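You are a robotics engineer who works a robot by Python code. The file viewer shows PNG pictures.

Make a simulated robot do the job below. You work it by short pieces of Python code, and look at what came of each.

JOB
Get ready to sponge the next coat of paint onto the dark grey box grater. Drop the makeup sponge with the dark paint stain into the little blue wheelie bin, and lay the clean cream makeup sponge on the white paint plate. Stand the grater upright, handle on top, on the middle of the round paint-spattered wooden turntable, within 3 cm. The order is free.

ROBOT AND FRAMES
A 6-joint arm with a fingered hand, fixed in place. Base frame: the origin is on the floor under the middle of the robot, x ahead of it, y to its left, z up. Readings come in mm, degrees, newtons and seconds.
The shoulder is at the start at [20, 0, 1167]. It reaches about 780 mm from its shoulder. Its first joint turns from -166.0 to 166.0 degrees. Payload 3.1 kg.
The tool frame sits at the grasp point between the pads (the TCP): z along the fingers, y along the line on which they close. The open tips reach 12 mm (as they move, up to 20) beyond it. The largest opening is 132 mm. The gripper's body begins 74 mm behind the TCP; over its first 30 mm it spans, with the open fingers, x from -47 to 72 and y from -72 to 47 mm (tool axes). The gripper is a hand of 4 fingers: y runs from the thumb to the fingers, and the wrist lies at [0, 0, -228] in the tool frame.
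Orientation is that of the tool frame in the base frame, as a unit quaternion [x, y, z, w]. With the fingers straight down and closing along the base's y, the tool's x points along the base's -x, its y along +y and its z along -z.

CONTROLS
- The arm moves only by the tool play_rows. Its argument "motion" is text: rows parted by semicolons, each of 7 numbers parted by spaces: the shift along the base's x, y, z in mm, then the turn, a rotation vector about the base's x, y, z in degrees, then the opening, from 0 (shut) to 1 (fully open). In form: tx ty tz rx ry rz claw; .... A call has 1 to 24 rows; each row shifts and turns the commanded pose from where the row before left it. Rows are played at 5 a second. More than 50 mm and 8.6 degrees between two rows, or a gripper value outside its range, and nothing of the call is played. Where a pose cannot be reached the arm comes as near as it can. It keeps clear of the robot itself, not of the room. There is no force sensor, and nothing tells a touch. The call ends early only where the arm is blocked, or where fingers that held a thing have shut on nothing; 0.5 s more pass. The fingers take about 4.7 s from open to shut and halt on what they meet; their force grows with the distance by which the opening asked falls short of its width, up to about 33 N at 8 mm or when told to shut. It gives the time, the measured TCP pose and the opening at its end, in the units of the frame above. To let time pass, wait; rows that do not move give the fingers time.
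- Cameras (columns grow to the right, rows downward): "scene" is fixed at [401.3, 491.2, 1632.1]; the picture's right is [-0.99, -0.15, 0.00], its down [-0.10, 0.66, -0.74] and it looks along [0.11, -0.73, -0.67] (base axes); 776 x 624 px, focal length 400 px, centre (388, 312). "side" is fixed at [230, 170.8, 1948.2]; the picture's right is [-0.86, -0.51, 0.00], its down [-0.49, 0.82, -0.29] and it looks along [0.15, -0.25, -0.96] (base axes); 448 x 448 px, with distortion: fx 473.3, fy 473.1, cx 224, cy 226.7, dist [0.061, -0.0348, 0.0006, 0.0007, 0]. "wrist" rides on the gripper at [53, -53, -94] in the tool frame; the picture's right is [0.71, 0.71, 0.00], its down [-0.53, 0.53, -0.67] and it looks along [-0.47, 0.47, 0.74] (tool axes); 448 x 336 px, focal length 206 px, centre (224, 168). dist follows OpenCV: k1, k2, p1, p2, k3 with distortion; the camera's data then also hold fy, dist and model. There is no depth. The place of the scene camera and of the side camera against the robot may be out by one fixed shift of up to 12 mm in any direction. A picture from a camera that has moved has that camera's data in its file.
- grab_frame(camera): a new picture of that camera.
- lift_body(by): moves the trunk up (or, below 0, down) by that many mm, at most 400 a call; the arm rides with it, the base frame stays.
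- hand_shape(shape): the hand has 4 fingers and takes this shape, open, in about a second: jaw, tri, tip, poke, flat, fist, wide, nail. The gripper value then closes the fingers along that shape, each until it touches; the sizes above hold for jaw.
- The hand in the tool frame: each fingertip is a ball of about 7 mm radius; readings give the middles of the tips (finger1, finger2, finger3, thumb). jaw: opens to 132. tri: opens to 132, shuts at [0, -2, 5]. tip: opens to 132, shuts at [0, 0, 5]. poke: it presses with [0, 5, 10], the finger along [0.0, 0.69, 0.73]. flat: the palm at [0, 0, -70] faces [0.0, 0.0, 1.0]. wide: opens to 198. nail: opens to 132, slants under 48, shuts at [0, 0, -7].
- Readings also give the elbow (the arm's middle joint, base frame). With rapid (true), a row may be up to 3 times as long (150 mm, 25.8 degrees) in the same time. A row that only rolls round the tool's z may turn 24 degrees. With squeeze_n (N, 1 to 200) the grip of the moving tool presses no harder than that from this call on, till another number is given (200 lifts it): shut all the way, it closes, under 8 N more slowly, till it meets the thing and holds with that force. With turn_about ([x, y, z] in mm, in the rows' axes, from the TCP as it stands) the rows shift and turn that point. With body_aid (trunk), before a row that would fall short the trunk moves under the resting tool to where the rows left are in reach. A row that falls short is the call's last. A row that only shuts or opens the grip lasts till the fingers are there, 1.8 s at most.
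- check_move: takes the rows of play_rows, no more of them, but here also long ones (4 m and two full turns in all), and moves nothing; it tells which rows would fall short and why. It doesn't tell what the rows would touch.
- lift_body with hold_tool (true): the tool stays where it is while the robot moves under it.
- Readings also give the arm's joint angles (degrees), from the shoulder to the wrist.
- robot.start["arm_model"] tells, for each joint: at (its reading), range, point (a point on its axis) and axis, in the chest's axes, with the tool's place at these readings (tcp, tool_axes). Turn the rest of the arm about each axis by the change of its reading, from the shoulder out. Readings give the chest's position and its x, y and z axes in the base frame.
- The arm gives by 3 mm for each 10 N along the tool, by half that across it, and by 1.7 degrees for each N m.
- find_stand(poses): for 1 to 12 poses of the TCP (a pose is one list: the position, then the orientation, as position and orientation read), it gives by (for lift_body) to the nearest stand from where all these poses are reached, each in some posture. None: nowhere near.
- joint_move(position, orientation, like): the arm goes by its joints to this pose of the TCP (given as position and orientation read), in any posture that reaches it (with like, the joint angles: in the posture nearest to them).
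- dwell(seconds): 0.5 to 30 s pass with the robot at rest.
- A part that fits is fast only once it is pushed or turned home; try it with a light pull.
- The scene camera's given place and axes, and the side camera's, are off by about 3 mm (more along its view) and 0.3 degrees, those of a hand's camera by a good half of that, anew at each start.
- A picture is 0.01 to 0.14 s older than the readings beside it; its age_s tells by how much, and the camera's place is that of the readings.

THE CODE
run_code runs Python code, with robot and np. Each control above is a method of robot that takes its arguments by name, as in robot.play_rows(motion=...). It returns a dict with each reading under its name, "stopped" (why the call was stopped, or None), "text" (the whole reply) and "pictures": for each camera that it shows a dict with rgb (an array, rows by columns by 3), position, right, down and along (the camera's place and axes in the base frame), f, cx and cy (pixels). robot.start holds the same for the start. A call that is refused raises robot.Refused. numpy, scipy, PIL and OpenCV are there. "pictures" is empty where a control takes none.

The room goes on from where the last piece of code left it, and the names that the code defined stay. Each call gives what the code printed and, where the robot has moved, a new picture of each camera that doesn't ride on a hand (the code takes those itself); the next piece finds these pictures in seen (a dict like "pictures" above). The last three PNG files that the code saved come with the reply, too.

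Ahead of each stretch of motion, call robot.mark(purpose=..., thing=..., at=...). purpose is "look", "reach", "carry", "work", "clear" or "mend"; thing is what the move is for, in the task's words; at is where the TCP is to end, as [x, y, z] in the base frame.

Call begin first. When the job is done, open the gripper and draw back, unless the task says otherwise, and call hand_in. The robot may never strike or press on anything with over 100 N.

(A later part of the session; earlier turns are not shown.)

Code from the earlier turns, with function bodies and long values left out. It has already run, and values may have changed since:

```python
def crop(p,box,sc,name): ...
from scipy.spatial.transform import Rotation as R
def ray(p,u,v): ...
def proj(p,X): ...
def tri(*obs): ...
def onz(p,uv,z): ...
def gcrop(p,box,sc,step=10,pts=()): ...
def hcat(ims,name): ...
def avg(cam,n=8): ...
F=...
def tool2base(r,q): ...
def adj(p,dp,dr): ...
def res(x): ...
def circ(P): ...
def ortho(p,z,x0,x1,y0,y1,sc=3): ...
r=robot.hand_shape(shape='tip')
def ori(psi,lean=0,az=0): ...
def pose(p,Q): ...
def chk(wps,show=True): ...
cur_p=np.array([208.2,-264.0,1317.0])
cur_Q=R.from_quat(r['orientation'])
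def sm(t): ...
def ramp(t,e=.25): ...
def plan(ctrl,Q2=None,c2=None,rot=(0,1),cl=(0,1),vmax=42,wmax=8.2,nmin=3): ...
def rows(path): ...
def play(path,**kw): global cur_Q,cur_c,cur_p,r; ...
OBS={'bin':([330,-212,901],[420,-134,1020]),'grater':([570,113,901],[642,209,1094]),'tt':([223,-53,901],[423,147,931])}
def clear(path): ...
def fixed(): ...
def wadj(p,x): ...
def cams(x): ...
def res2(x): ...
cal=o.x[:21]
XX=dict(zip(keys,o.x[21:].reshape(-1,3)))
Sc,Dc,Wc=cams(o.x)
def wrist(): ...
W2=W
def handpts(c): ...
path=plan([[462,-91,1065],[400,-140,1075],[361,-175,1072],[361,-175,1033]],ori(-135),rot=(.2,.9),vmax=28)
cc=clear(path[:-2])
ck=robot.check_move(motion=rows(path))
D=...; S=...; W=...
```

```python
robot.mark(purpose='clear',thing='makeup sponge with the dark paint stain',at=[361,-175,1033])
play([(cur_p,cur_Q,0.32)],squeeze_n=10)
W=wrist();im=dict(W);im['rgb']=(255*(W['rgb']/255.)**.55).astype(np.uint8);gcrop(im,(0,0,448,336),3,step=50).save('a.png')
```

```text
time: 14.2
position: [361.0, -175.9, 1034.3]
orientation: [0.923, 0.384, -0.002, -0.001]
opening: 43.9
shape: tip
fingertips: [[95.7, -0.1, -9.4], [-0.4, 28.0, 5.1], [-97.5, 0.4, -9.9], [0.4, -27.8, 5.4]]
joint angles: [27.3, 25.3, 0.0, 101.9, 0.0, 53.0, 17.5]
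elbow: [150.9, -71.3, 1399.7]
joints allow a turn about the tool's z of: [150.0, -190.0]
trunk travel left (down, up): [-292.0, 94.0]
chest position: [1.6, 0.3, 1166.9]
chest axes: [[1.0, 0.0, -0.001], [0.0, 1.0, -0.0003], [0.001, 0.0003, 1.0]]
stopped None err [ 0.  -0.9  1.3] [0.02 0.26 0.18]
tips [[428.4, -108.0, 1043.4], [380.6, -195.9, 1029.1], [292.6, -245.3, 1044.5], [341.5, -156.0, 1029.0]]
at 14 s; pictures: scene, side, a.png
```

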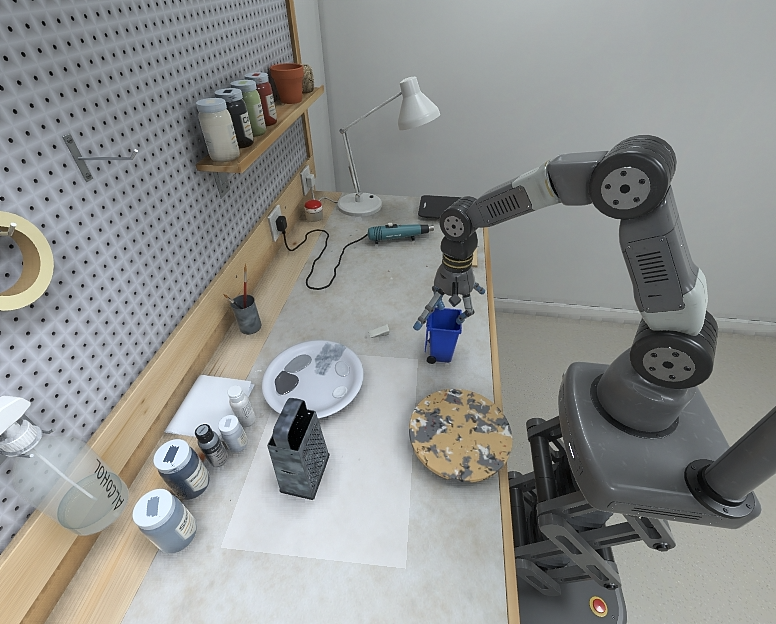

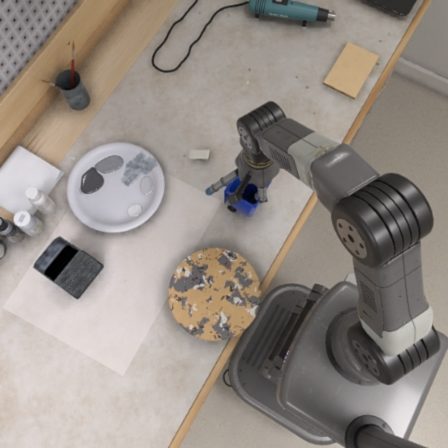

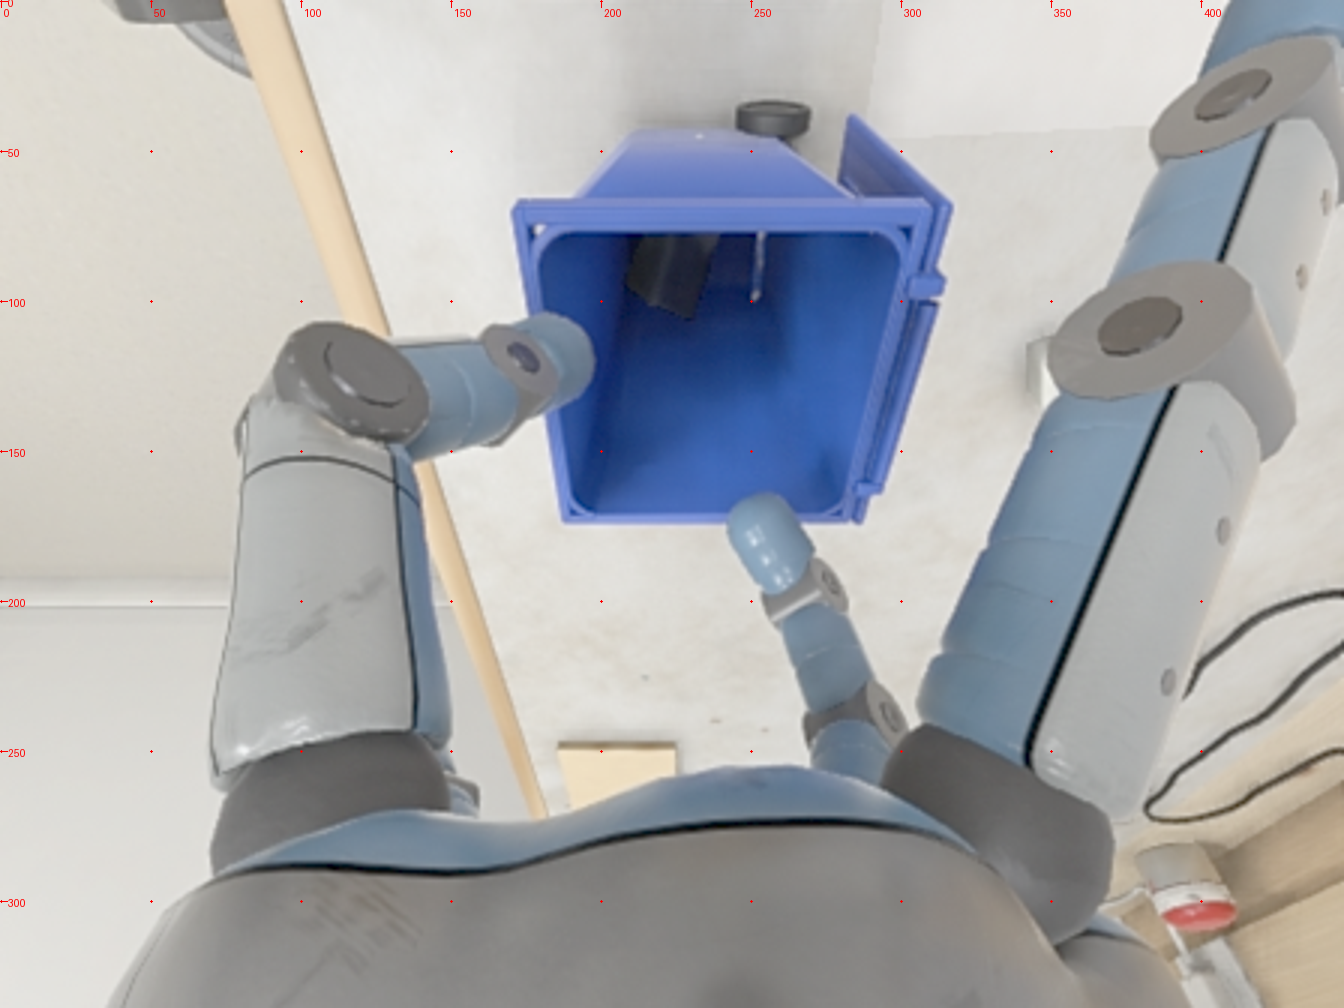

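```python
robot.mark(purpose='reach',thing='clean cream makeup sponge',at=[520.5,-224,914.5])
Qc=ori(-156.8,4.5,14)
path=plan([[375,-180,1075],[470,-215,1080],[516,-225,1060],[517.5,-224.8,953]],Qc,rot=(.15,.8),vmax=34)
cc=clear(path);ck=robot.check_move(motion=rows(path));print(ck['text'])
if min(v[0] for v in cc.values())>3 and 'every row' in ck['text']:
    play(path)
    W3raw=avg('wrist',3);W3=wadj(W3raw,cal);gcrop(W3,(160,50,300,200),7,pts=[XX[k] for k in F]).save('a.png')
    hcat([ortho(W3,901,480,580,-270,-170,7),ortho(W3,916,480,580,-270,-170,7)],'b.png')
else: clear(path[1:])
```

```text
11 rows {'bin': (4, 0), 'grater': (247, 7), 'tt': (114, 0)}
every row is in reach
fingertips at the last pose, as now bent (base frame): [[604.0, -187.0, 970.0], [529.0, -251.0, 949.0], [428.0, -263.0, 957.0], [507.0, -199.0, 949.0]]
time: 16.9
position: [517.5, -224.1, 954.0]
orientation: [0.979, 0.202, 0.038, -0.001]
opening: 43.9
shape: tip
fingertips: [[95.7, -0.1, -9.4], [-0.4, 28.0, 5.1], [-94.8, 0.4, -8.3], [0.4, -27.8, 5.4]]
joint angles: [25.5, 66.7, 0.0, 43.5, 2.9, 66.4, 40.1]
elbow: [259.4, -115.5, 1243.9]
joints allow a turn about the tool's z of: [130.0, -210.0]
trunk travel left (down, up): [-292.0, 94.0]
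chest position: [2.2, 0.1, 1166.9]
chest axes: [[1.0, 0.0, -0.0016], [0.0, 1.0, 0.0], [0.0016, 0.0, 1.0]]
stopped None err [0.  0.7 1. ] [-0.11  0.12  0.11]
tips [[604.4, -186.4, 970.5], [528.6, -249.9, 949.3], [430.2, -262.1, 955.2], [507.3, -198.3, 948.3]]
at 17 s; pictures: scene, side, a.png, b.png
```

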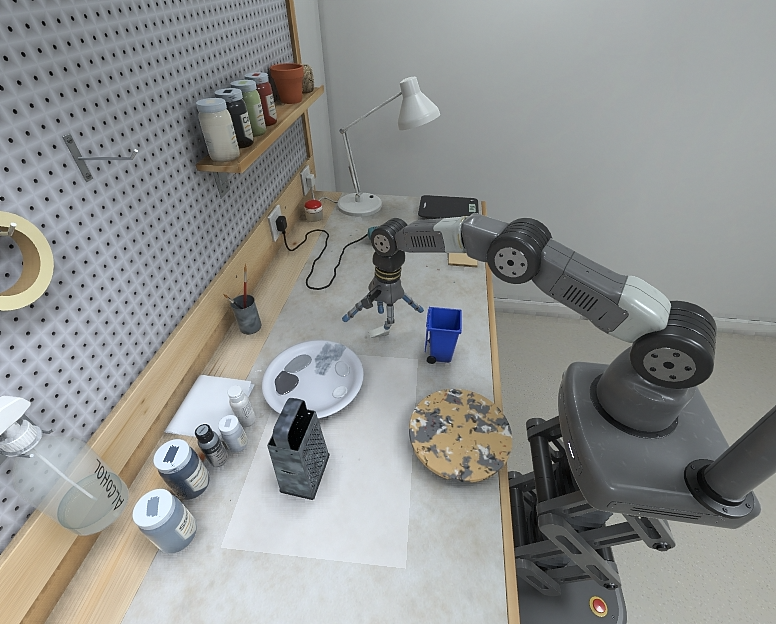

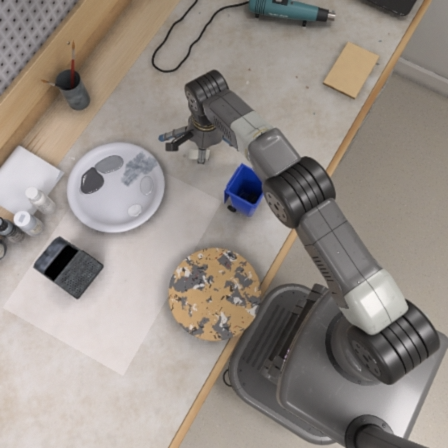

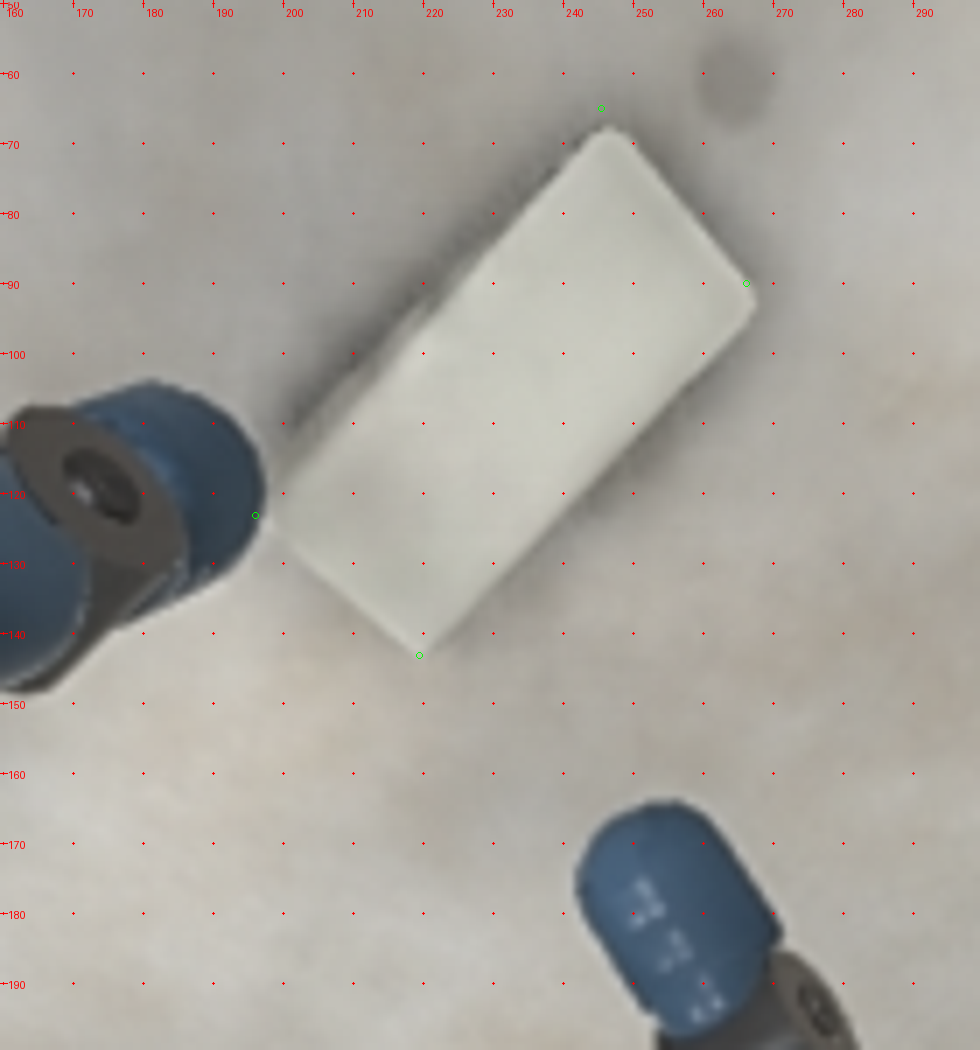

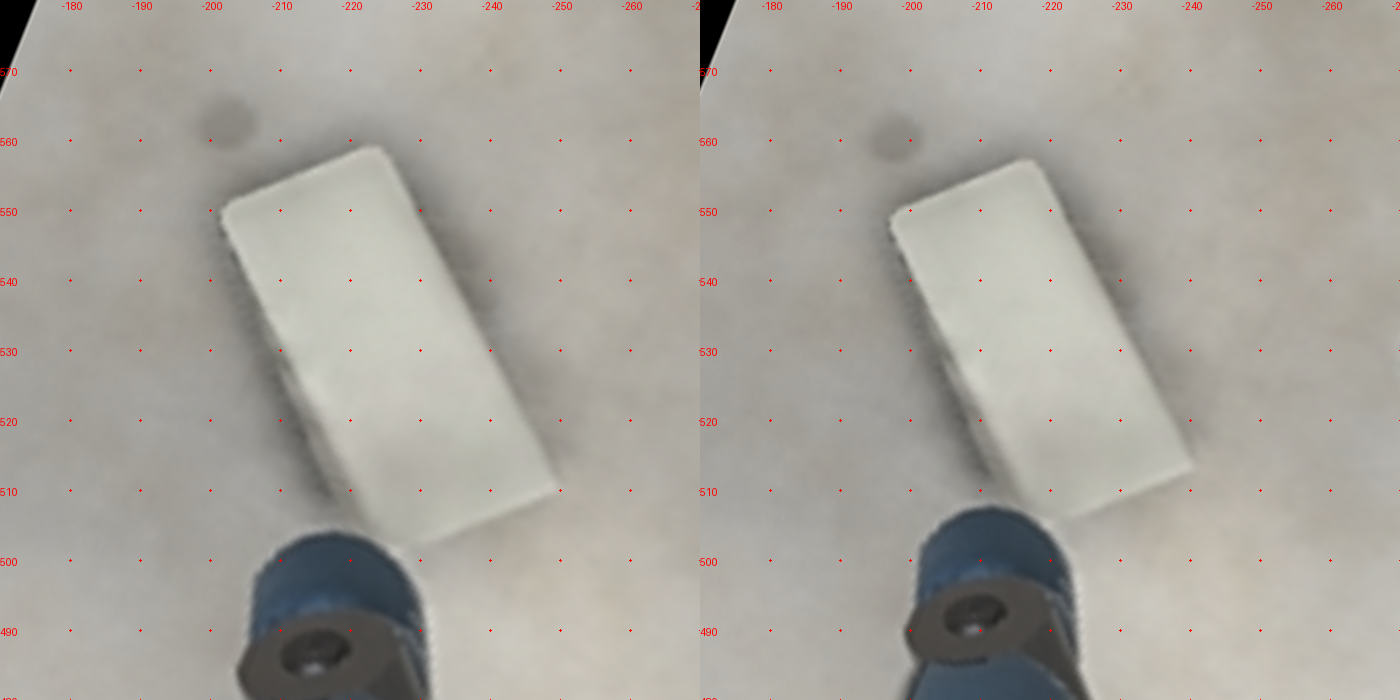

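```python
path=plan([[519.3,-225.3,913.8]],vmax=16)
clear(path);play(path)
W=wrist();gcrop(W,(140,60,330,220),5,pts=[tool2base(r,t) for t in r['fingertips']]).save('a.png')
if abs(r['position'][2]-914.5)<1.5:
    play([(cur_p,cur_Q,0.095)],squeeze_n=10)
    W=wrist();gcrop(W,(140,60,330,220),5,pts=[tool2base(r,t) for t in r['fingertips']]).save('b.png')
```

```text
4 rows {'bin': (41, 0), 'grater': (247, 0), 'tt': (137, 3)}
time: 18.4
position: [517.1, -226.6, 914.2]
orientation: [0.979, 0.202, 0.038, -0.001]
opening: 43.9
shape: tip
fingertips: [[95.7, -0.1, -9.4], [-0.4, 28.0, 5.1], [-94.8, 0.4, -8.3], [0.4, -27.8, 5.4]]
joint angles: [25.5, 71.4, 0.0, 42.6, 2.9, 62.6, 39.9]
elbow: [265.7, -117.4, 1222.4]
joints allow a turn about the tool's z of: [130.0, -210.0]
trunk travel left (down, up): [-292.0, 94.0]
chest position: [2.2, 0.1, 1166.9]
chest axes: [[1.0, 0.0, -0.0015], [0.0, 1.0, -0.0001], [0.0015, 0.0001, 1.0]]
stopped None err [-2.2 -1.3  0.4] [-0.11  0.12  0.11]
tips [[604.0, -188.9, 930.7], [528.2, -252.4, 909.5], [429.8, -264.6, 915.4], [506.9, -200.8, 908.5]]
time: 19.7
position: [517.1, -226.7, 914.3]
orientation: [0.979, 0.202, 0.038, -0.001]
opening: 17.0
shape: tip
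fingertips: [[87.1, -0.3, -1.7], [0.1, 8.0, 0.6], [-84.0, 0.2, -0.8], [0.6, -8.8, 3.2]]
joint angles: [25.5, 71.4, 0.0, 42.6, 3.0, 62.6, 39.8]
elbow: [265.7, -117.4, 1222.4]
joints allow a turn about the tool's z of: [130.0, -210.0]
trunk travel left (down, up): [-292.0, 94.0]
chest position: [2.2, 0.1, 1166.9]
chest axes: [[1.0, 0.0, -0.0015], [0.0, 1.0, -0.0001], [0.0015, 0.0001, 1.0]]
stopped None err [-2.2 -1.4  0.5] [-0.11  0.12  0.11]
tips [[596.6, -192.0, 922.5], [520.4, -234.0, 913.8], [440.2, -260.1, 908.8], [514.4, -218.3, 911.0]]
at 20 s; pictures: scene, side, a.png, b.png
```

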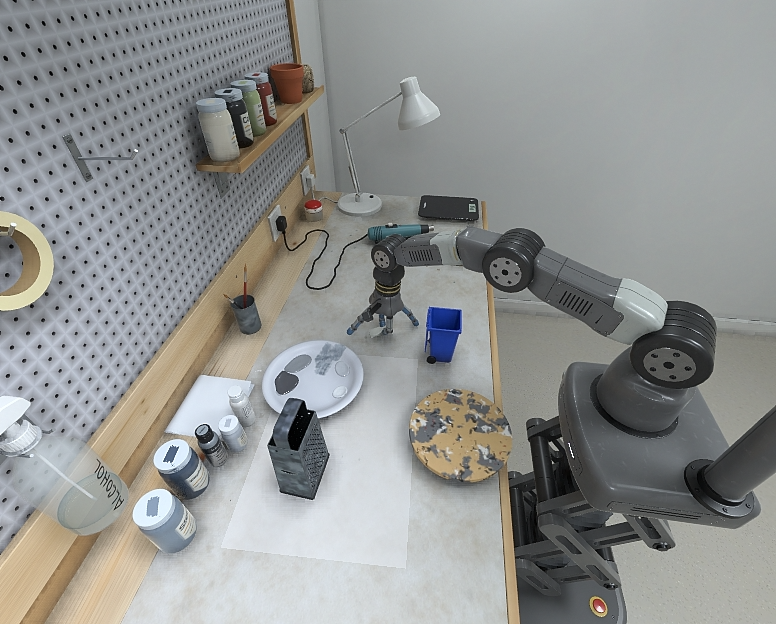

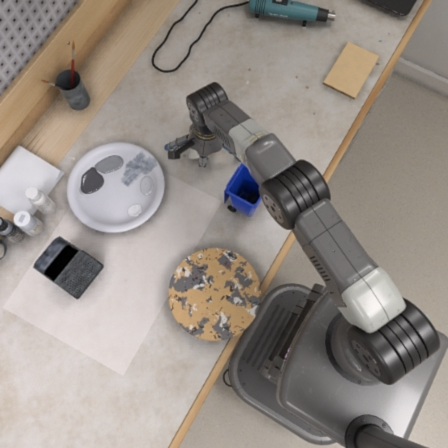

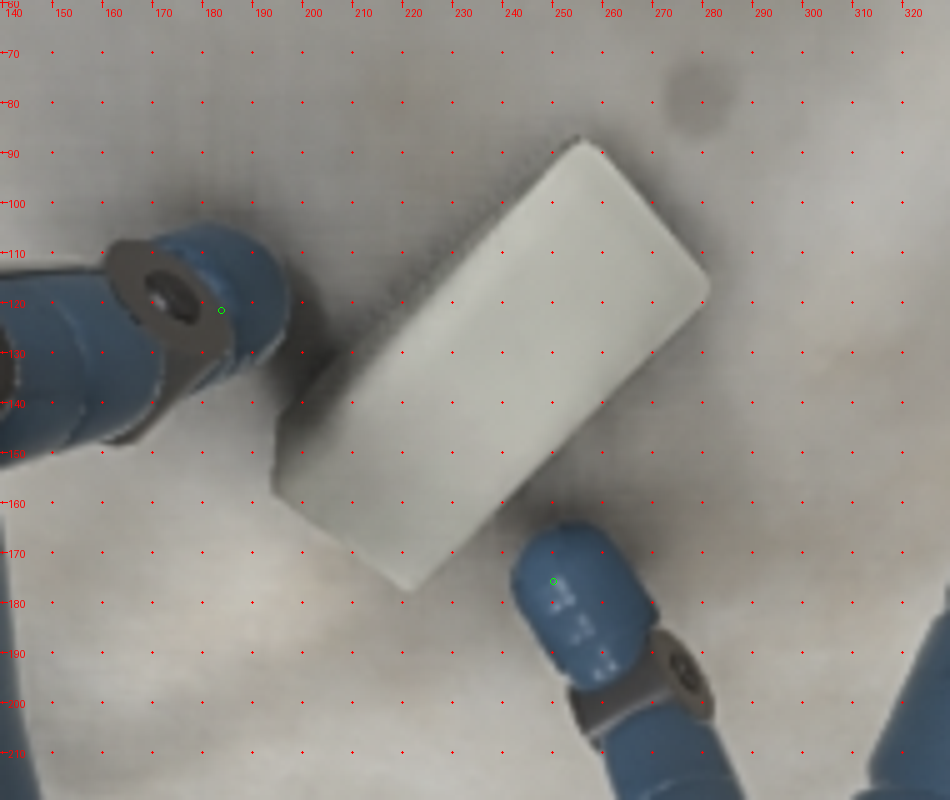

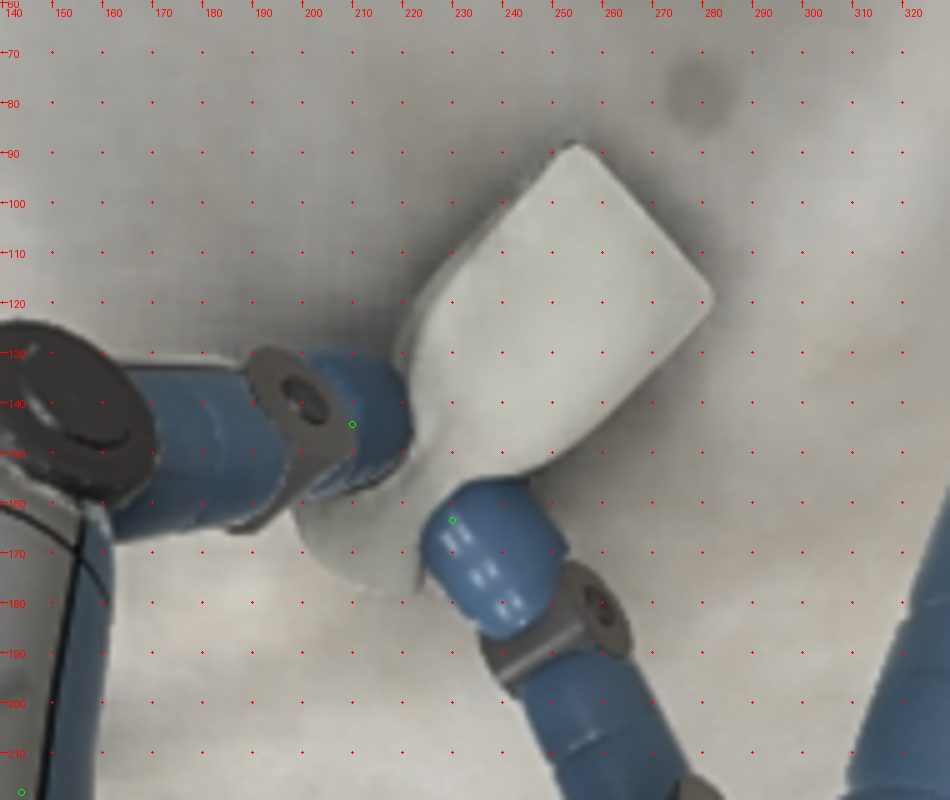

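```python
S,D=fixed()
hcat([ortho(S,918,520,780,-180,80,2.4),ortho(D,918,520,780,-180,80,2.4),ortho(W2,918,520,780,-180,80,2.4)],'a.png')
hcat([ortho(S,903,520,780,-180,80,2.4),ortho(D,903,520,780,-180,80,2.4),ortho(W2,903,520,780,-180,80,2.4)],'b.png')
for lean in (14,16,18,20):
    print(lean,chk([([560,-150,990],ori(-130,10,-10)),([630,-35,925],ori(-93,lean,-3))],False)['text'][:150])
```

```text
14 would fall short: row 2 (row 2: the arm is stretched; short by 15.0 mm and 4.0 degrees; no clear posture reaches the last pose from here; it does with
16 every row is in reach
fingertips at the last pose, as now bent (base frame): [[634.0, 52.0, 928.0], [638.0, -36.0, 927.0], [625.0, -119.0, 927.0], [62
18 every row is in reach
fingertips at the last pose, as now bent (base frame): [[634.0, 52.0, 928.0], [638.0, -36.0, 927.0], [625.0, -119.0, 927.0], [62
20 every row is in reach
fingertips at the last pose, as now bent (base frame): [[634.0, 52.0, 928.0], [638.0, -36.0, 928.0], [625.0, -119.0, 927.0], [62
at 20 s; pictures: scene, side, a.png, b.png
```

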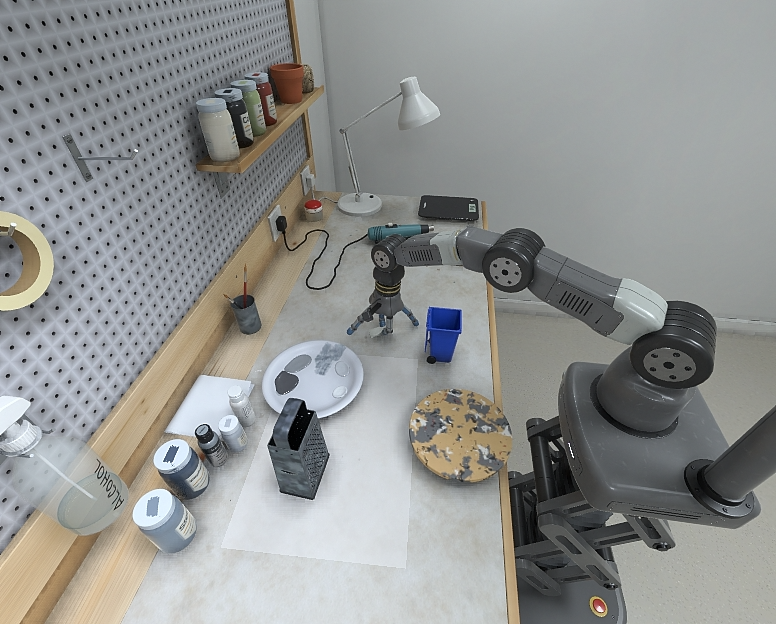

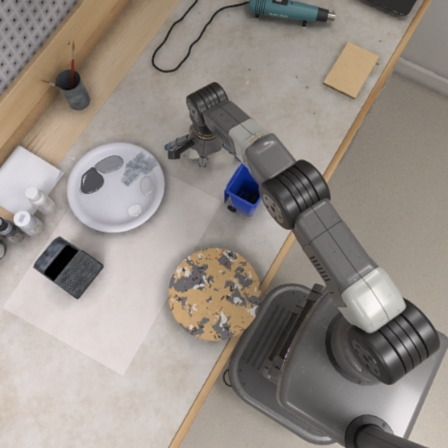

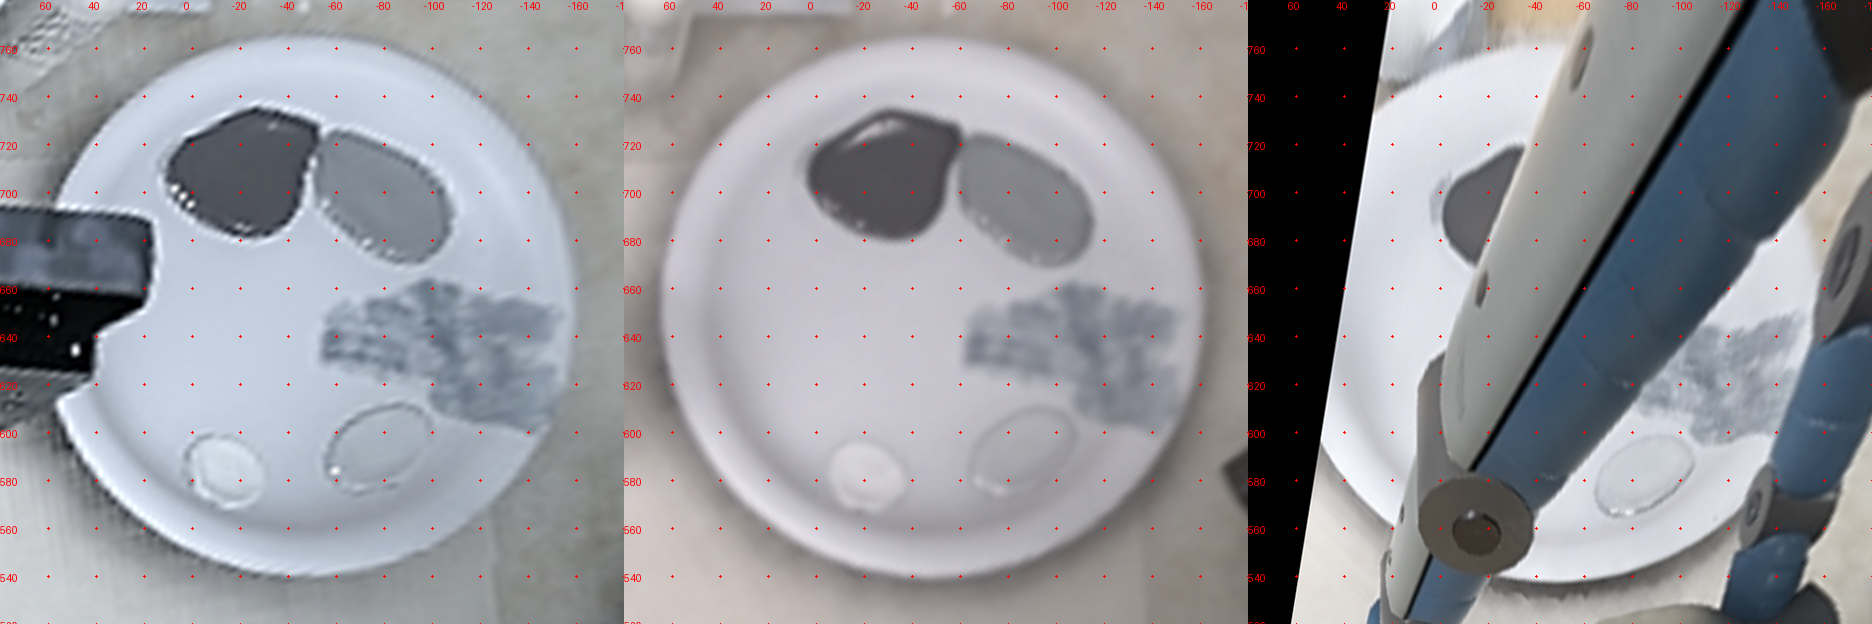

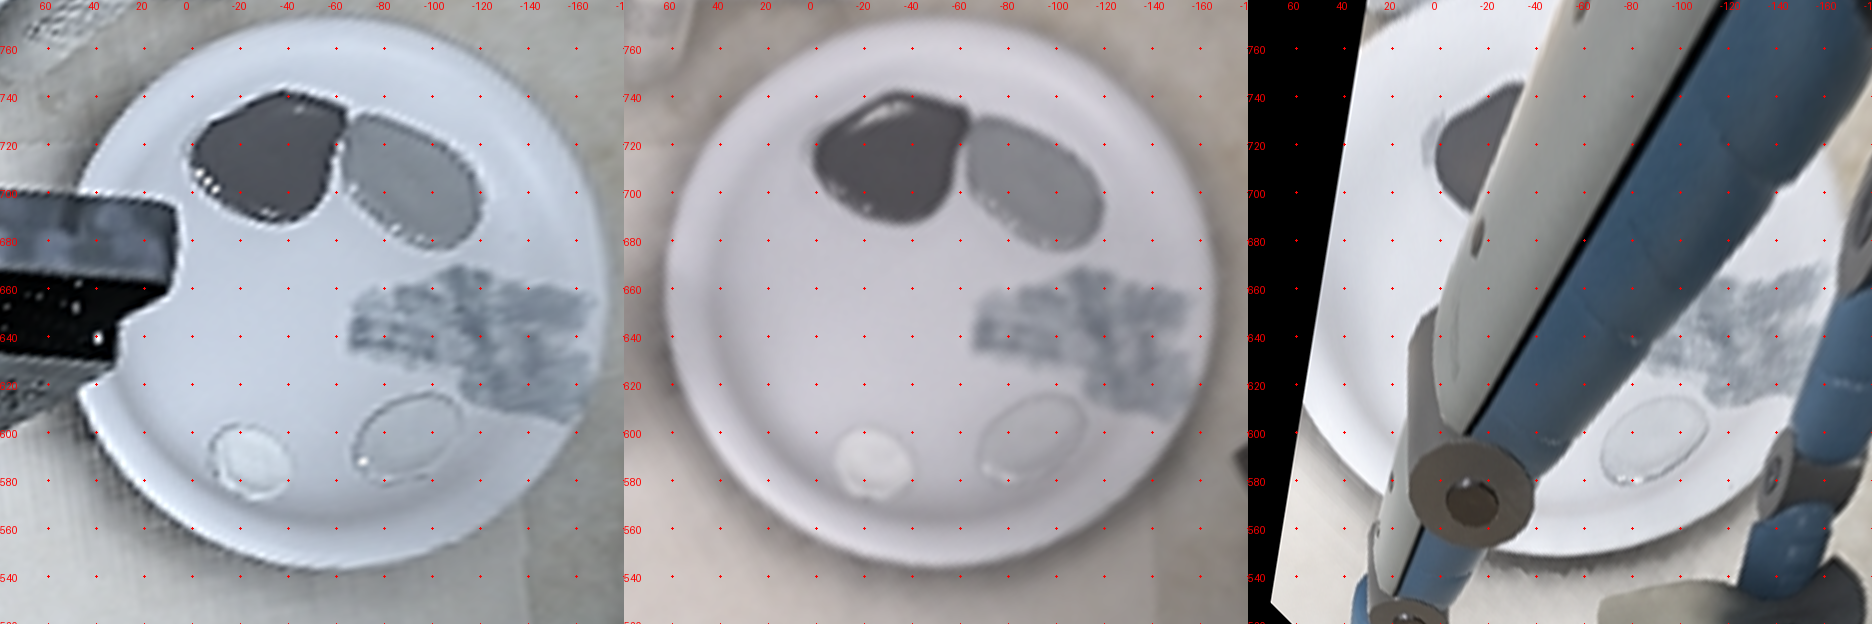

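```python
def wdist(path,sh=None):
    sh=np.array([r['chest position'][0]+19.4,0,r['chest position'][2]+.7]) if sh is None else sh
    return [int(np.linalg.norm(p+Q.apply([0,0,-228])-sh)) for p,Q,c in path]
robot.mark(purpose='carry',thing='clean cream makeup sponge',at=[629,-38,923.5])
Qp=R.from_euler('x',4.4,degrees=True)*ori(-93,18,-3)
path=plan([[517,-226,975],[560,-150,990],[616,-40,985],[623,-39,948]],Qp,rot=(.1,.85),vmax=30)
print(wdist(path),wdist([(np.array([629,-38,923.5]),Qp,0)]))
print([int(min((p+Q.apply(q))[2]-rad for q,rad in handpts(c))) for p,Q,c in path])
cc=clear(path);ck=robot.check_move(motion=rows(path));print(ck['text'])
if min(v[0] for v in cc.values())>15 and 'every row' in ck['text'] and max(wdist(path))<543:
    play(path)
    W=wrist();gcrop(W,(0,0,448,336),3,step=50,pts=[[633,-49,903],[633,1,903]]).save('a.png')
```

```text
[532, 530, 525, 520, 517, 516, 515, 516, 519, 523, 529, 532, 533] [540]
[902, 914, 933, 952, 961, 964, 966, 966, 964, 957, 944, 933, 929]
13 rows {'bin': (42, 0), 'grater': (55, 12), 'tt': (130, 6)}
every row is in reach
fingertips at the last pose, as now bent (base frame): [[627.0, 47.0, 957.0], [631.0, -40.0, 950.0], [618.0, -123.0, 944.0], [615.0, -38.0, 943.0]]
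time: 22.7
position: [623.4, -39.3, 949.0]
orientation: [0.721, 0.675, 0.131, 0.087]
opening: 10.4
shape: tip
fingertips: [[91.4, -0.1, -4.8], [-0.7, 13.4, 5.1], [-94.2, -0.1, -8.2], [0.4, -12.0, 6.3]]
joint angles: [5.6, 69.8, 0.0, 40.6, 5.9, 52.1, -4.7]
elbow: [286.3, -26.9, 1229.9]
joints allow a turn about the tool's z of: [170.0, -160.0]
trunk travel left (down, up): [-292.0, 94.0]
chest position: [2.3, 0.7, 1166.9]
chest axes: [[1.0, 0.0, -0.0016], [0.0, 1.0, -0.0006], [0.0016, 0.0006, 1.0]]
stopped None err [ 0.4 -0.3  1. ] [-0.29  0.15 -0.12]
tips [[626.8, 51.5, 960.1], [637.7, -40.7, 948.2], [615.6, -133.5, 950.0], [613.9, -37.7, 939.4]]
at 23 s; pictures: scene, side, a.png
```

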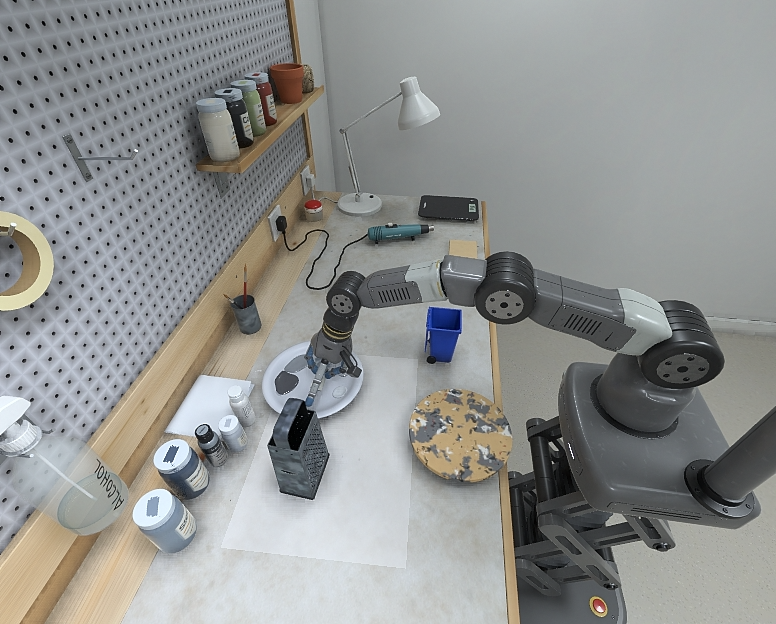

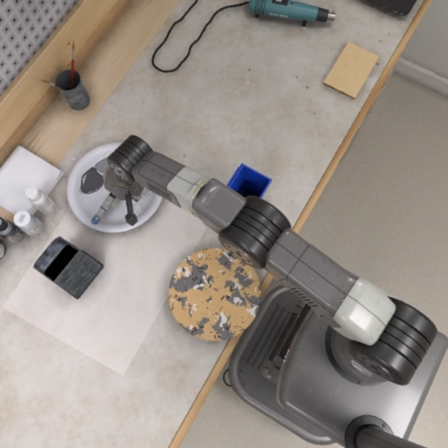

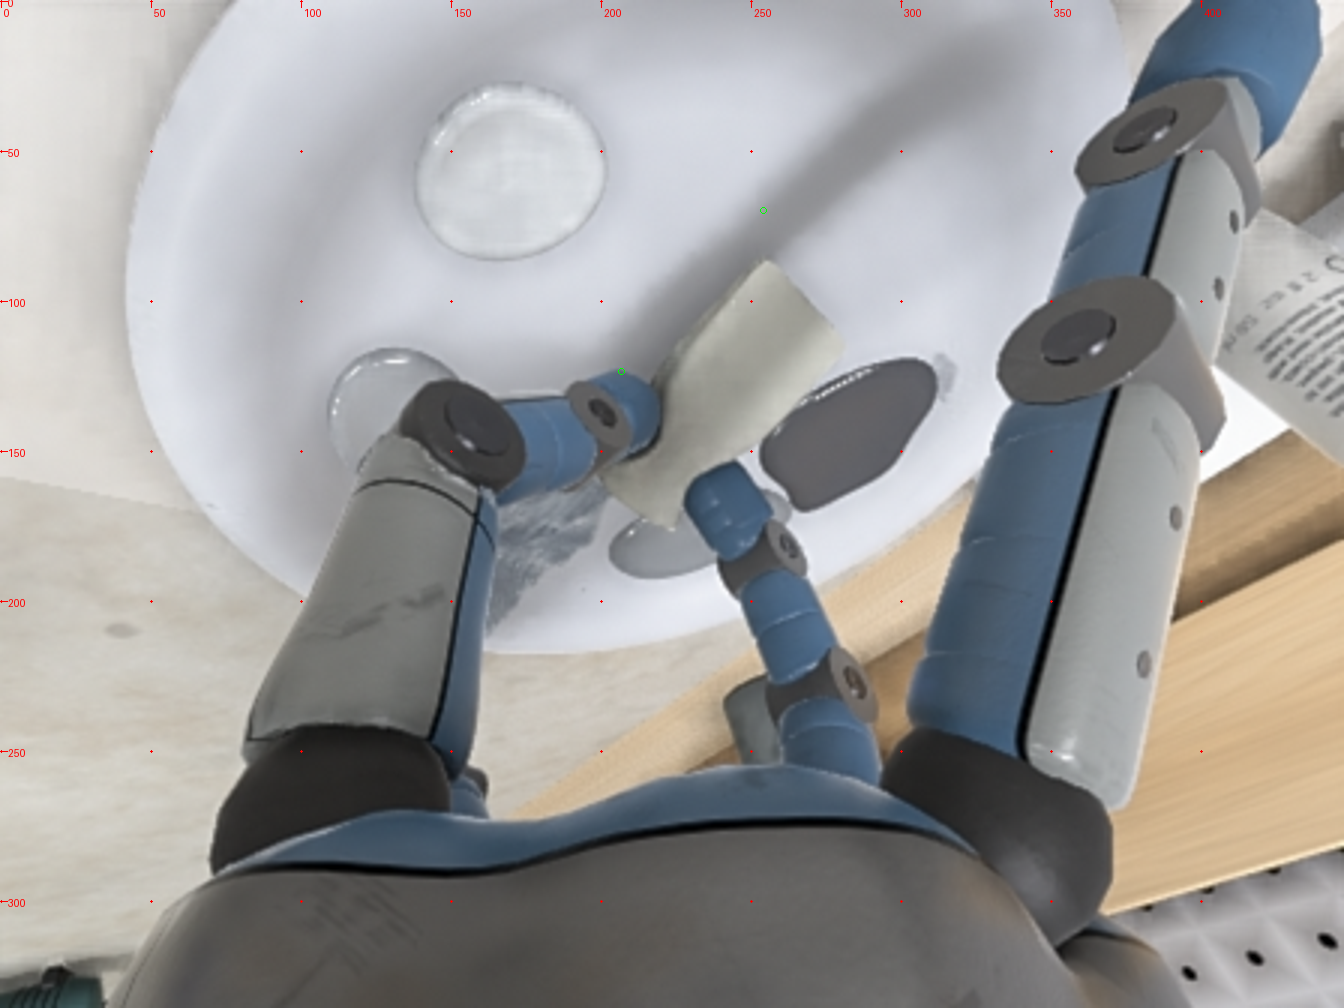

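```python
path=plan([[629,-38,923.6]],vmax=12)
play(path)
W=wrist();a=gcrop(W,(120,30,330,220),4,step=50)
robot.mark(purpose='clear',thing='clean cream makeup sponge',at=[629,-38,923.6])
play([(cur_p,cur_Q,0.26)])
W=wrist();hcat([a,gcrop(W,(120,30,330,220),4,step=50)],'a.png')
```

```text
time: 23.7
position: [629.7, -38.9, 925.5]
orientation: [0.721, 0.675, 0.131, 0.087]
opening: 10.4
shape: tip
fingertips: [[91.2, 0.4, -4.9], [-0.7, 13.4, 5.1], [-94.2, -0.1, -8.2], [0.4, -12.0, 6.3]]
joint angles: [5.4, 76.0, 0.0, 33.2, 5.7, 53.3, -4.2]
elbow: [293.0, -25.9, 1201.0]
joints allow a turn about the tool's z of: [170.0, -160.0]
trunk travel left (down, up): [-292.0, 94.0]
chest position: [1.6, -0.0, 1165.5]
chest axes: [[1.0, 0.0, -0.0018], [0.0, 1.0, -0.0006], [0.0018, 0.0006, 1.0]]
stopped None err [ 0.7 -0.9  1.9] [-0.29  0.15 -0.12]
tips [[633.6, 51.6, 936.8], [644.0, -40.3, 924.7], [621.9, -133.1, 926.5], [620.2, -37.3, 915.9]]
time: 24.8
position: [629.6, -38.8, 925.3]
orientation: [0.721, 0.675, 0.131, 0.087]
opening: 33.7
shape: tip
fingertips: [[96.4, 0.3, -9.3], [0.4, 24.0, 5.1], [-94.2, -0.1, -8.2], [0.3, -23.5, 4.6]]
joint angles: [5.4, 76.0, 0.0, 33.3, 5.7, 53.3, -4.2]
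elbow: [293.0, -25.9, 1201.0]
joints allow a turn about the tool's z of: [170.0, -160.0]
trunk travel left (down, up): [-292.0, 94.0]
chest position: [1.5, -0.0, 1165.5]
chest axes: [[1.0, 0.0, -0.0017], [0.0, 1.0, -0.0006], [0.0017, 0.0006, 1.0]]
stopped None err [ 0.6 -0.8  1.7] [-0.29  0.15 -0.12]
tips [[632.3, 56.7, 941.1], [654.0, -39.9, 927.7], [621.8, -133.0, 926.3], [608.7, -36.5, 913.8]]
at 25 s; pictures: scene, side, a.png
```

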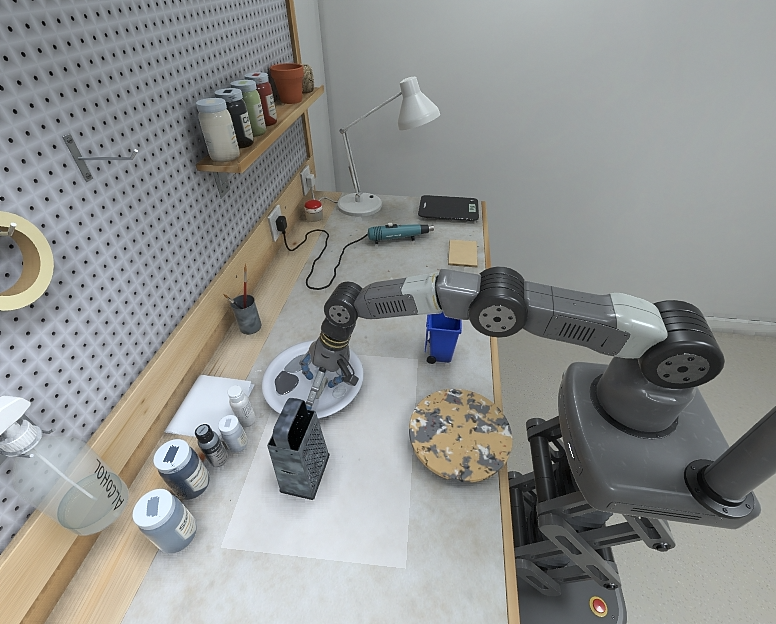

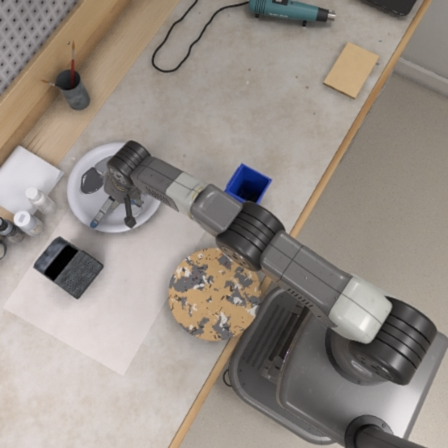

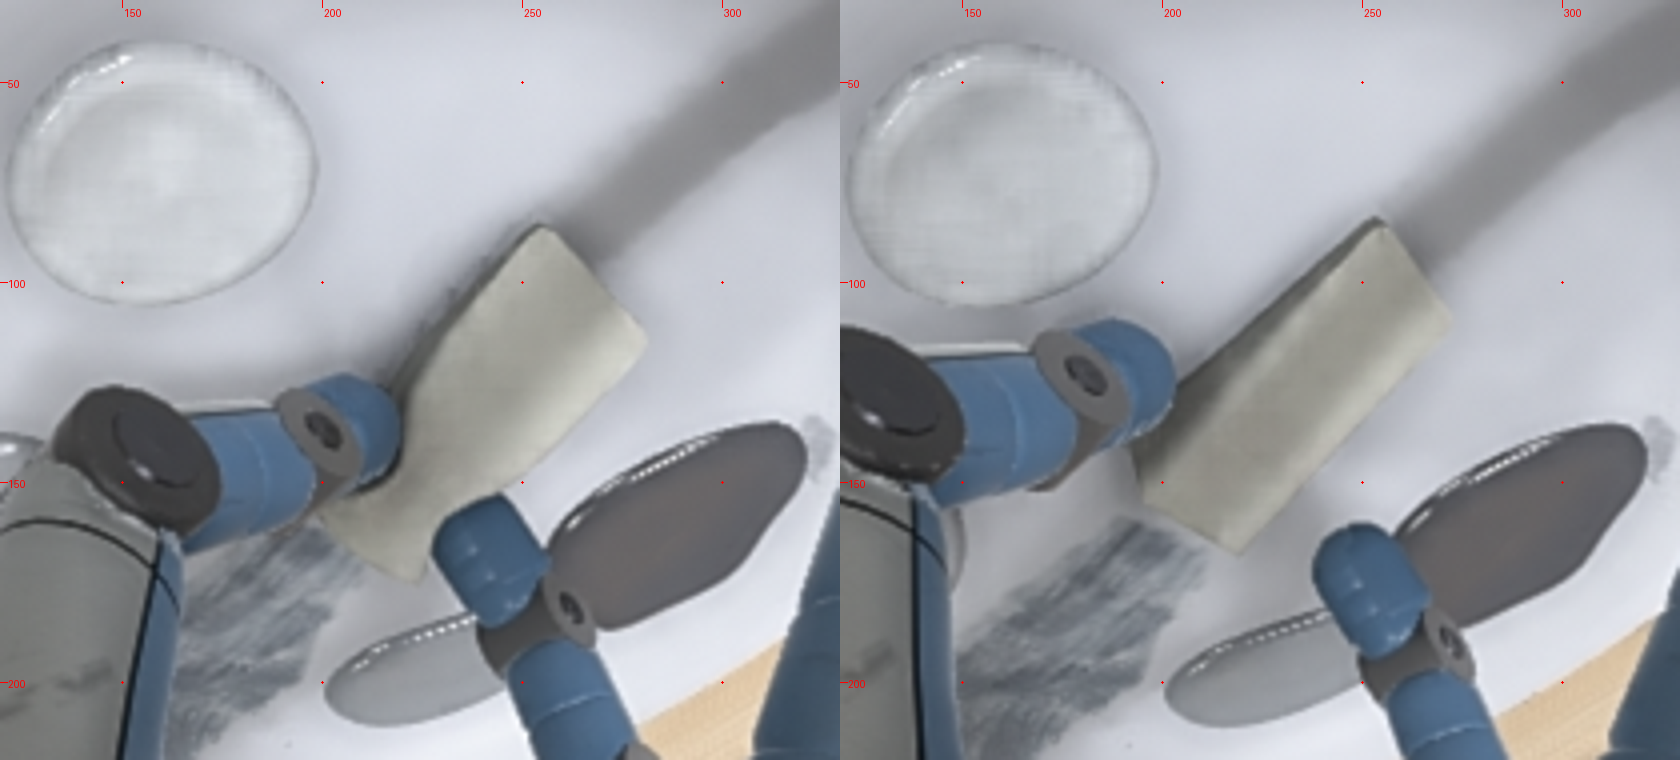

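```python
S,D=fixed()
hcat([ortho(S,1093,560,660,105,225,6),ortho(D,1093,560,660,105,225,6)],'a.png')
print('tt',circ([onz(Dc,uv,929) for uv in [(214,247),(167.7,294),(212,340.3),(260.5,292),(181,261),(246,259),(181,326),(244,329)]]))
print('tt',circ([onz(Sc,uv,929) for uv in [(453,388.5),(409.5,427),(511.5,439),(470,480.5),(421,401),(493,403),(427,464)]]))
print('top +x +y',onz(Sc,(266.7,445),1054),'bot +x +y',onz(Sc,(278.7,492.5),900.5),'bot +x -y',onz(Wc,(214.7,203),900.5))
print('handle foot',onz(Sc,(275.3,446.5),1054),onz(Sc,(289.7,449.3),1054),onz(Sc,(305.7,409.5),1054))
OBS['grater']=([574,117,900],[645,213,1055]);OBS['handle']=([594,127,1055],[624,202,1094])
Qg=ori(-4,27,-4)
path=plan([[618,-38,985],[575,-15,1110],[555,150,1165],[570,166.5,1146],[586,165.8,1115]],Qg,.78,rot=(.15,.88),cl=(.2,.9),vmax=38)
print(wdist(path));cc=clear(path);ck=robot.check_move(motion=rows(path));print(ck['text'])
print([int(min((p+Q.apply(q))[2]-rad for q,rad in handpts(c))) for p,Q,c in path])
chk([([586,165.8,1115],Qg),([607,164.5,1074.5],Qg),([600,162,1125],Qg),([323,50,1135],Qg),([323,50,1103],Qg)])
```

```text
tt (array([325.5,  49.3]), np.float64(100.2))
tt (array([324.5,  51.4]), np.float64(99.5))
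top +x +y [ 637.3  199.9 1054. ] bot +x +y [645.  208.1 900.5] bot +x -y [636.8 117.3 900.5]
handle foot [ 623.   200.4 1054. ] [ 599.1  201.8 1054. ] [ 595.9  127.9 1054. ]
[540, 537, 534, 528, 521, 514, 507, 501, 497, 495, 494, 496, 499, 505, 511, 514, 515, 516]
18 rows {'bin': (143, 0), 'grater': (42, 6), 'tt': (124, 0), 'handle': (18, 17)}
every row is in reach
fingertips at the last pose, as now bent (base frame): [[496.0, 172.0, 1080.0], [590.0, 189.0, 1111.0], [666.0, 160.0, 1166.0], [586.0, 141.0, 1111.0]]
[904, 914, 929, 951, 977, 1003, 1028, 1052, 1069, 1082, 1092, 1100, 1104, 1104, 1091, 1077, 1068, 1066]
every row is in reach
fingertips at the last pose, as now bent (base frame): [[233.0, 56.0, 1068.0], [327.0, 73.0, 1099.0], [404.0, 44.0, 1154.0], [323.0, 26.0, 1100.0]]
at 25 s; pictures: scene, side, a.png
```

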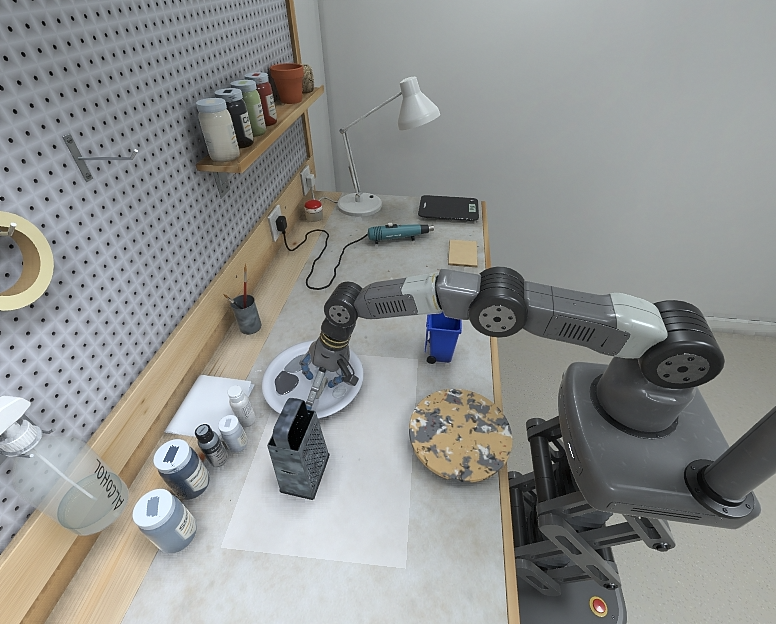

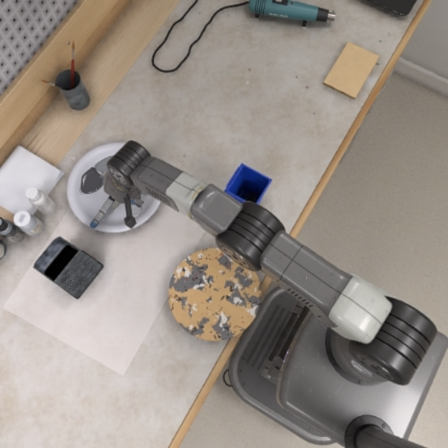

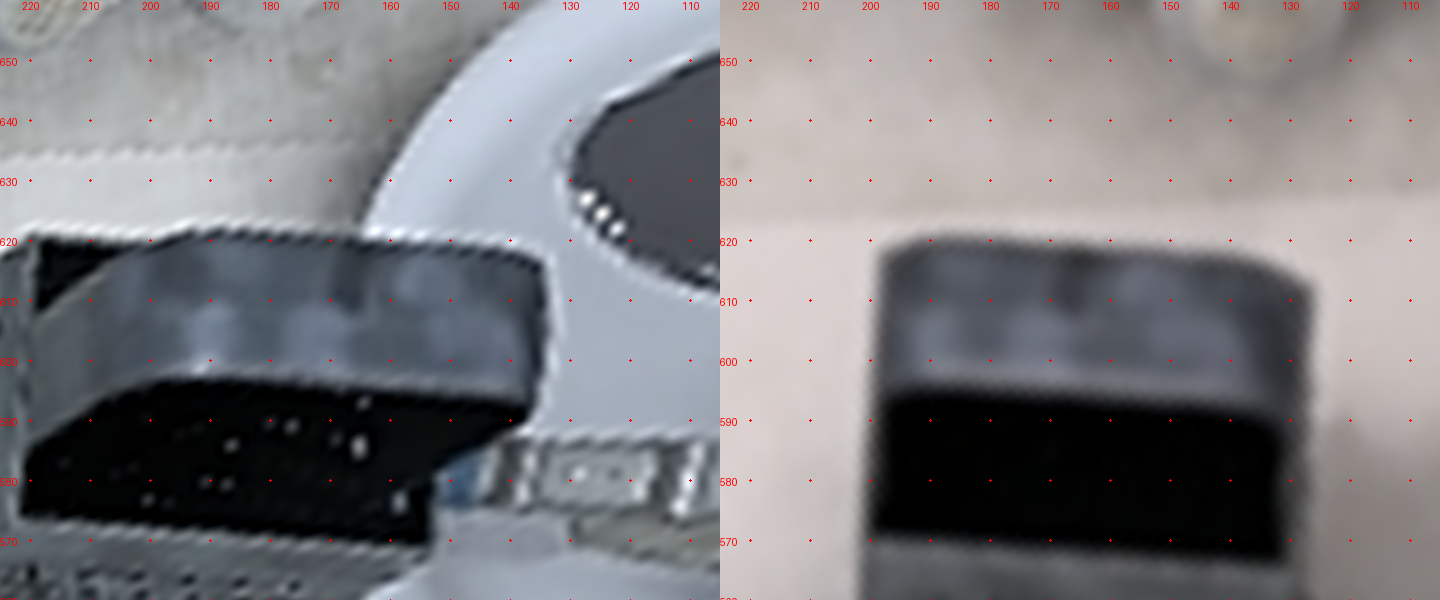

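```python
robot.mark(purpose='reach',thing='dark grey box grater',at=[606,164,1074.5])
play(path)
W4=wrist()
gc=np.array([608.3,163.7]);gu=np.array([np.cos(np.radians(-4)),np.sin(np.radians(-4))]);gv=np.array([-gu[1],gu[0]])
def gpts(c,dz=0):
    o=[]
    for a,b,z in((25,37,1054),(12,37,1054),(12,37,1078),(12,22,1093),(32,45.5,900.5)):
        o+=[np.r_[c+sa*a*gu+sb*b*gv,z+dz] for sa in(-1,1) for sb in(-1,1)]
    return o
gcrop(W4,(100,0,350,240),4,step=20,pts=gpts(gc)).save('a.png')
hcat([ortho(W4,1093,560,660,105,225,6),ortho(W4,1054,560,660,105,225,6)],'b.png')
```

```text
time: 28.8
position: [584.9, 165.2, 1117.1]
orientation: [0.035, 0.971, -0.01, 0.236]
opening: 101.9
shape: tip
fingertips: [[96.4, 0.3, -9.3], [-0.2, 57.6, 6.3], [-94.2, -0.1, -8.2], [-0.2, -58.4, 6.6]]
joint angles: [-20.6, 45.5, 0.0, 54.6, -13.5, 55.5, -60.2]
elbow: [225.8, 76.2, 1334.1]
joints allow a turn about the tool's z of: [230.0, -110.0]
trunk travel left (down, up): [-292.0, 94.0]
chest position: [2.1, 1.2, 1164.7]
chest axes: [[1.0, 0.0, -0.0014], [0.0, 1.0, -0.0012], [0.0014, 0.0012, 1.0]]
stopped None err [-1.1 -0.6  2.1] [-0.19 -0.31 -0.17]
tips [[495.2, 171.9, 1081.1], [592.1, 222.4, 1111.4], [664.6, 159.4, 1167.6], [583.9, 106.7, 1111.5]]
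at 29 s; pictures: scene, side, a.png, b.png
```

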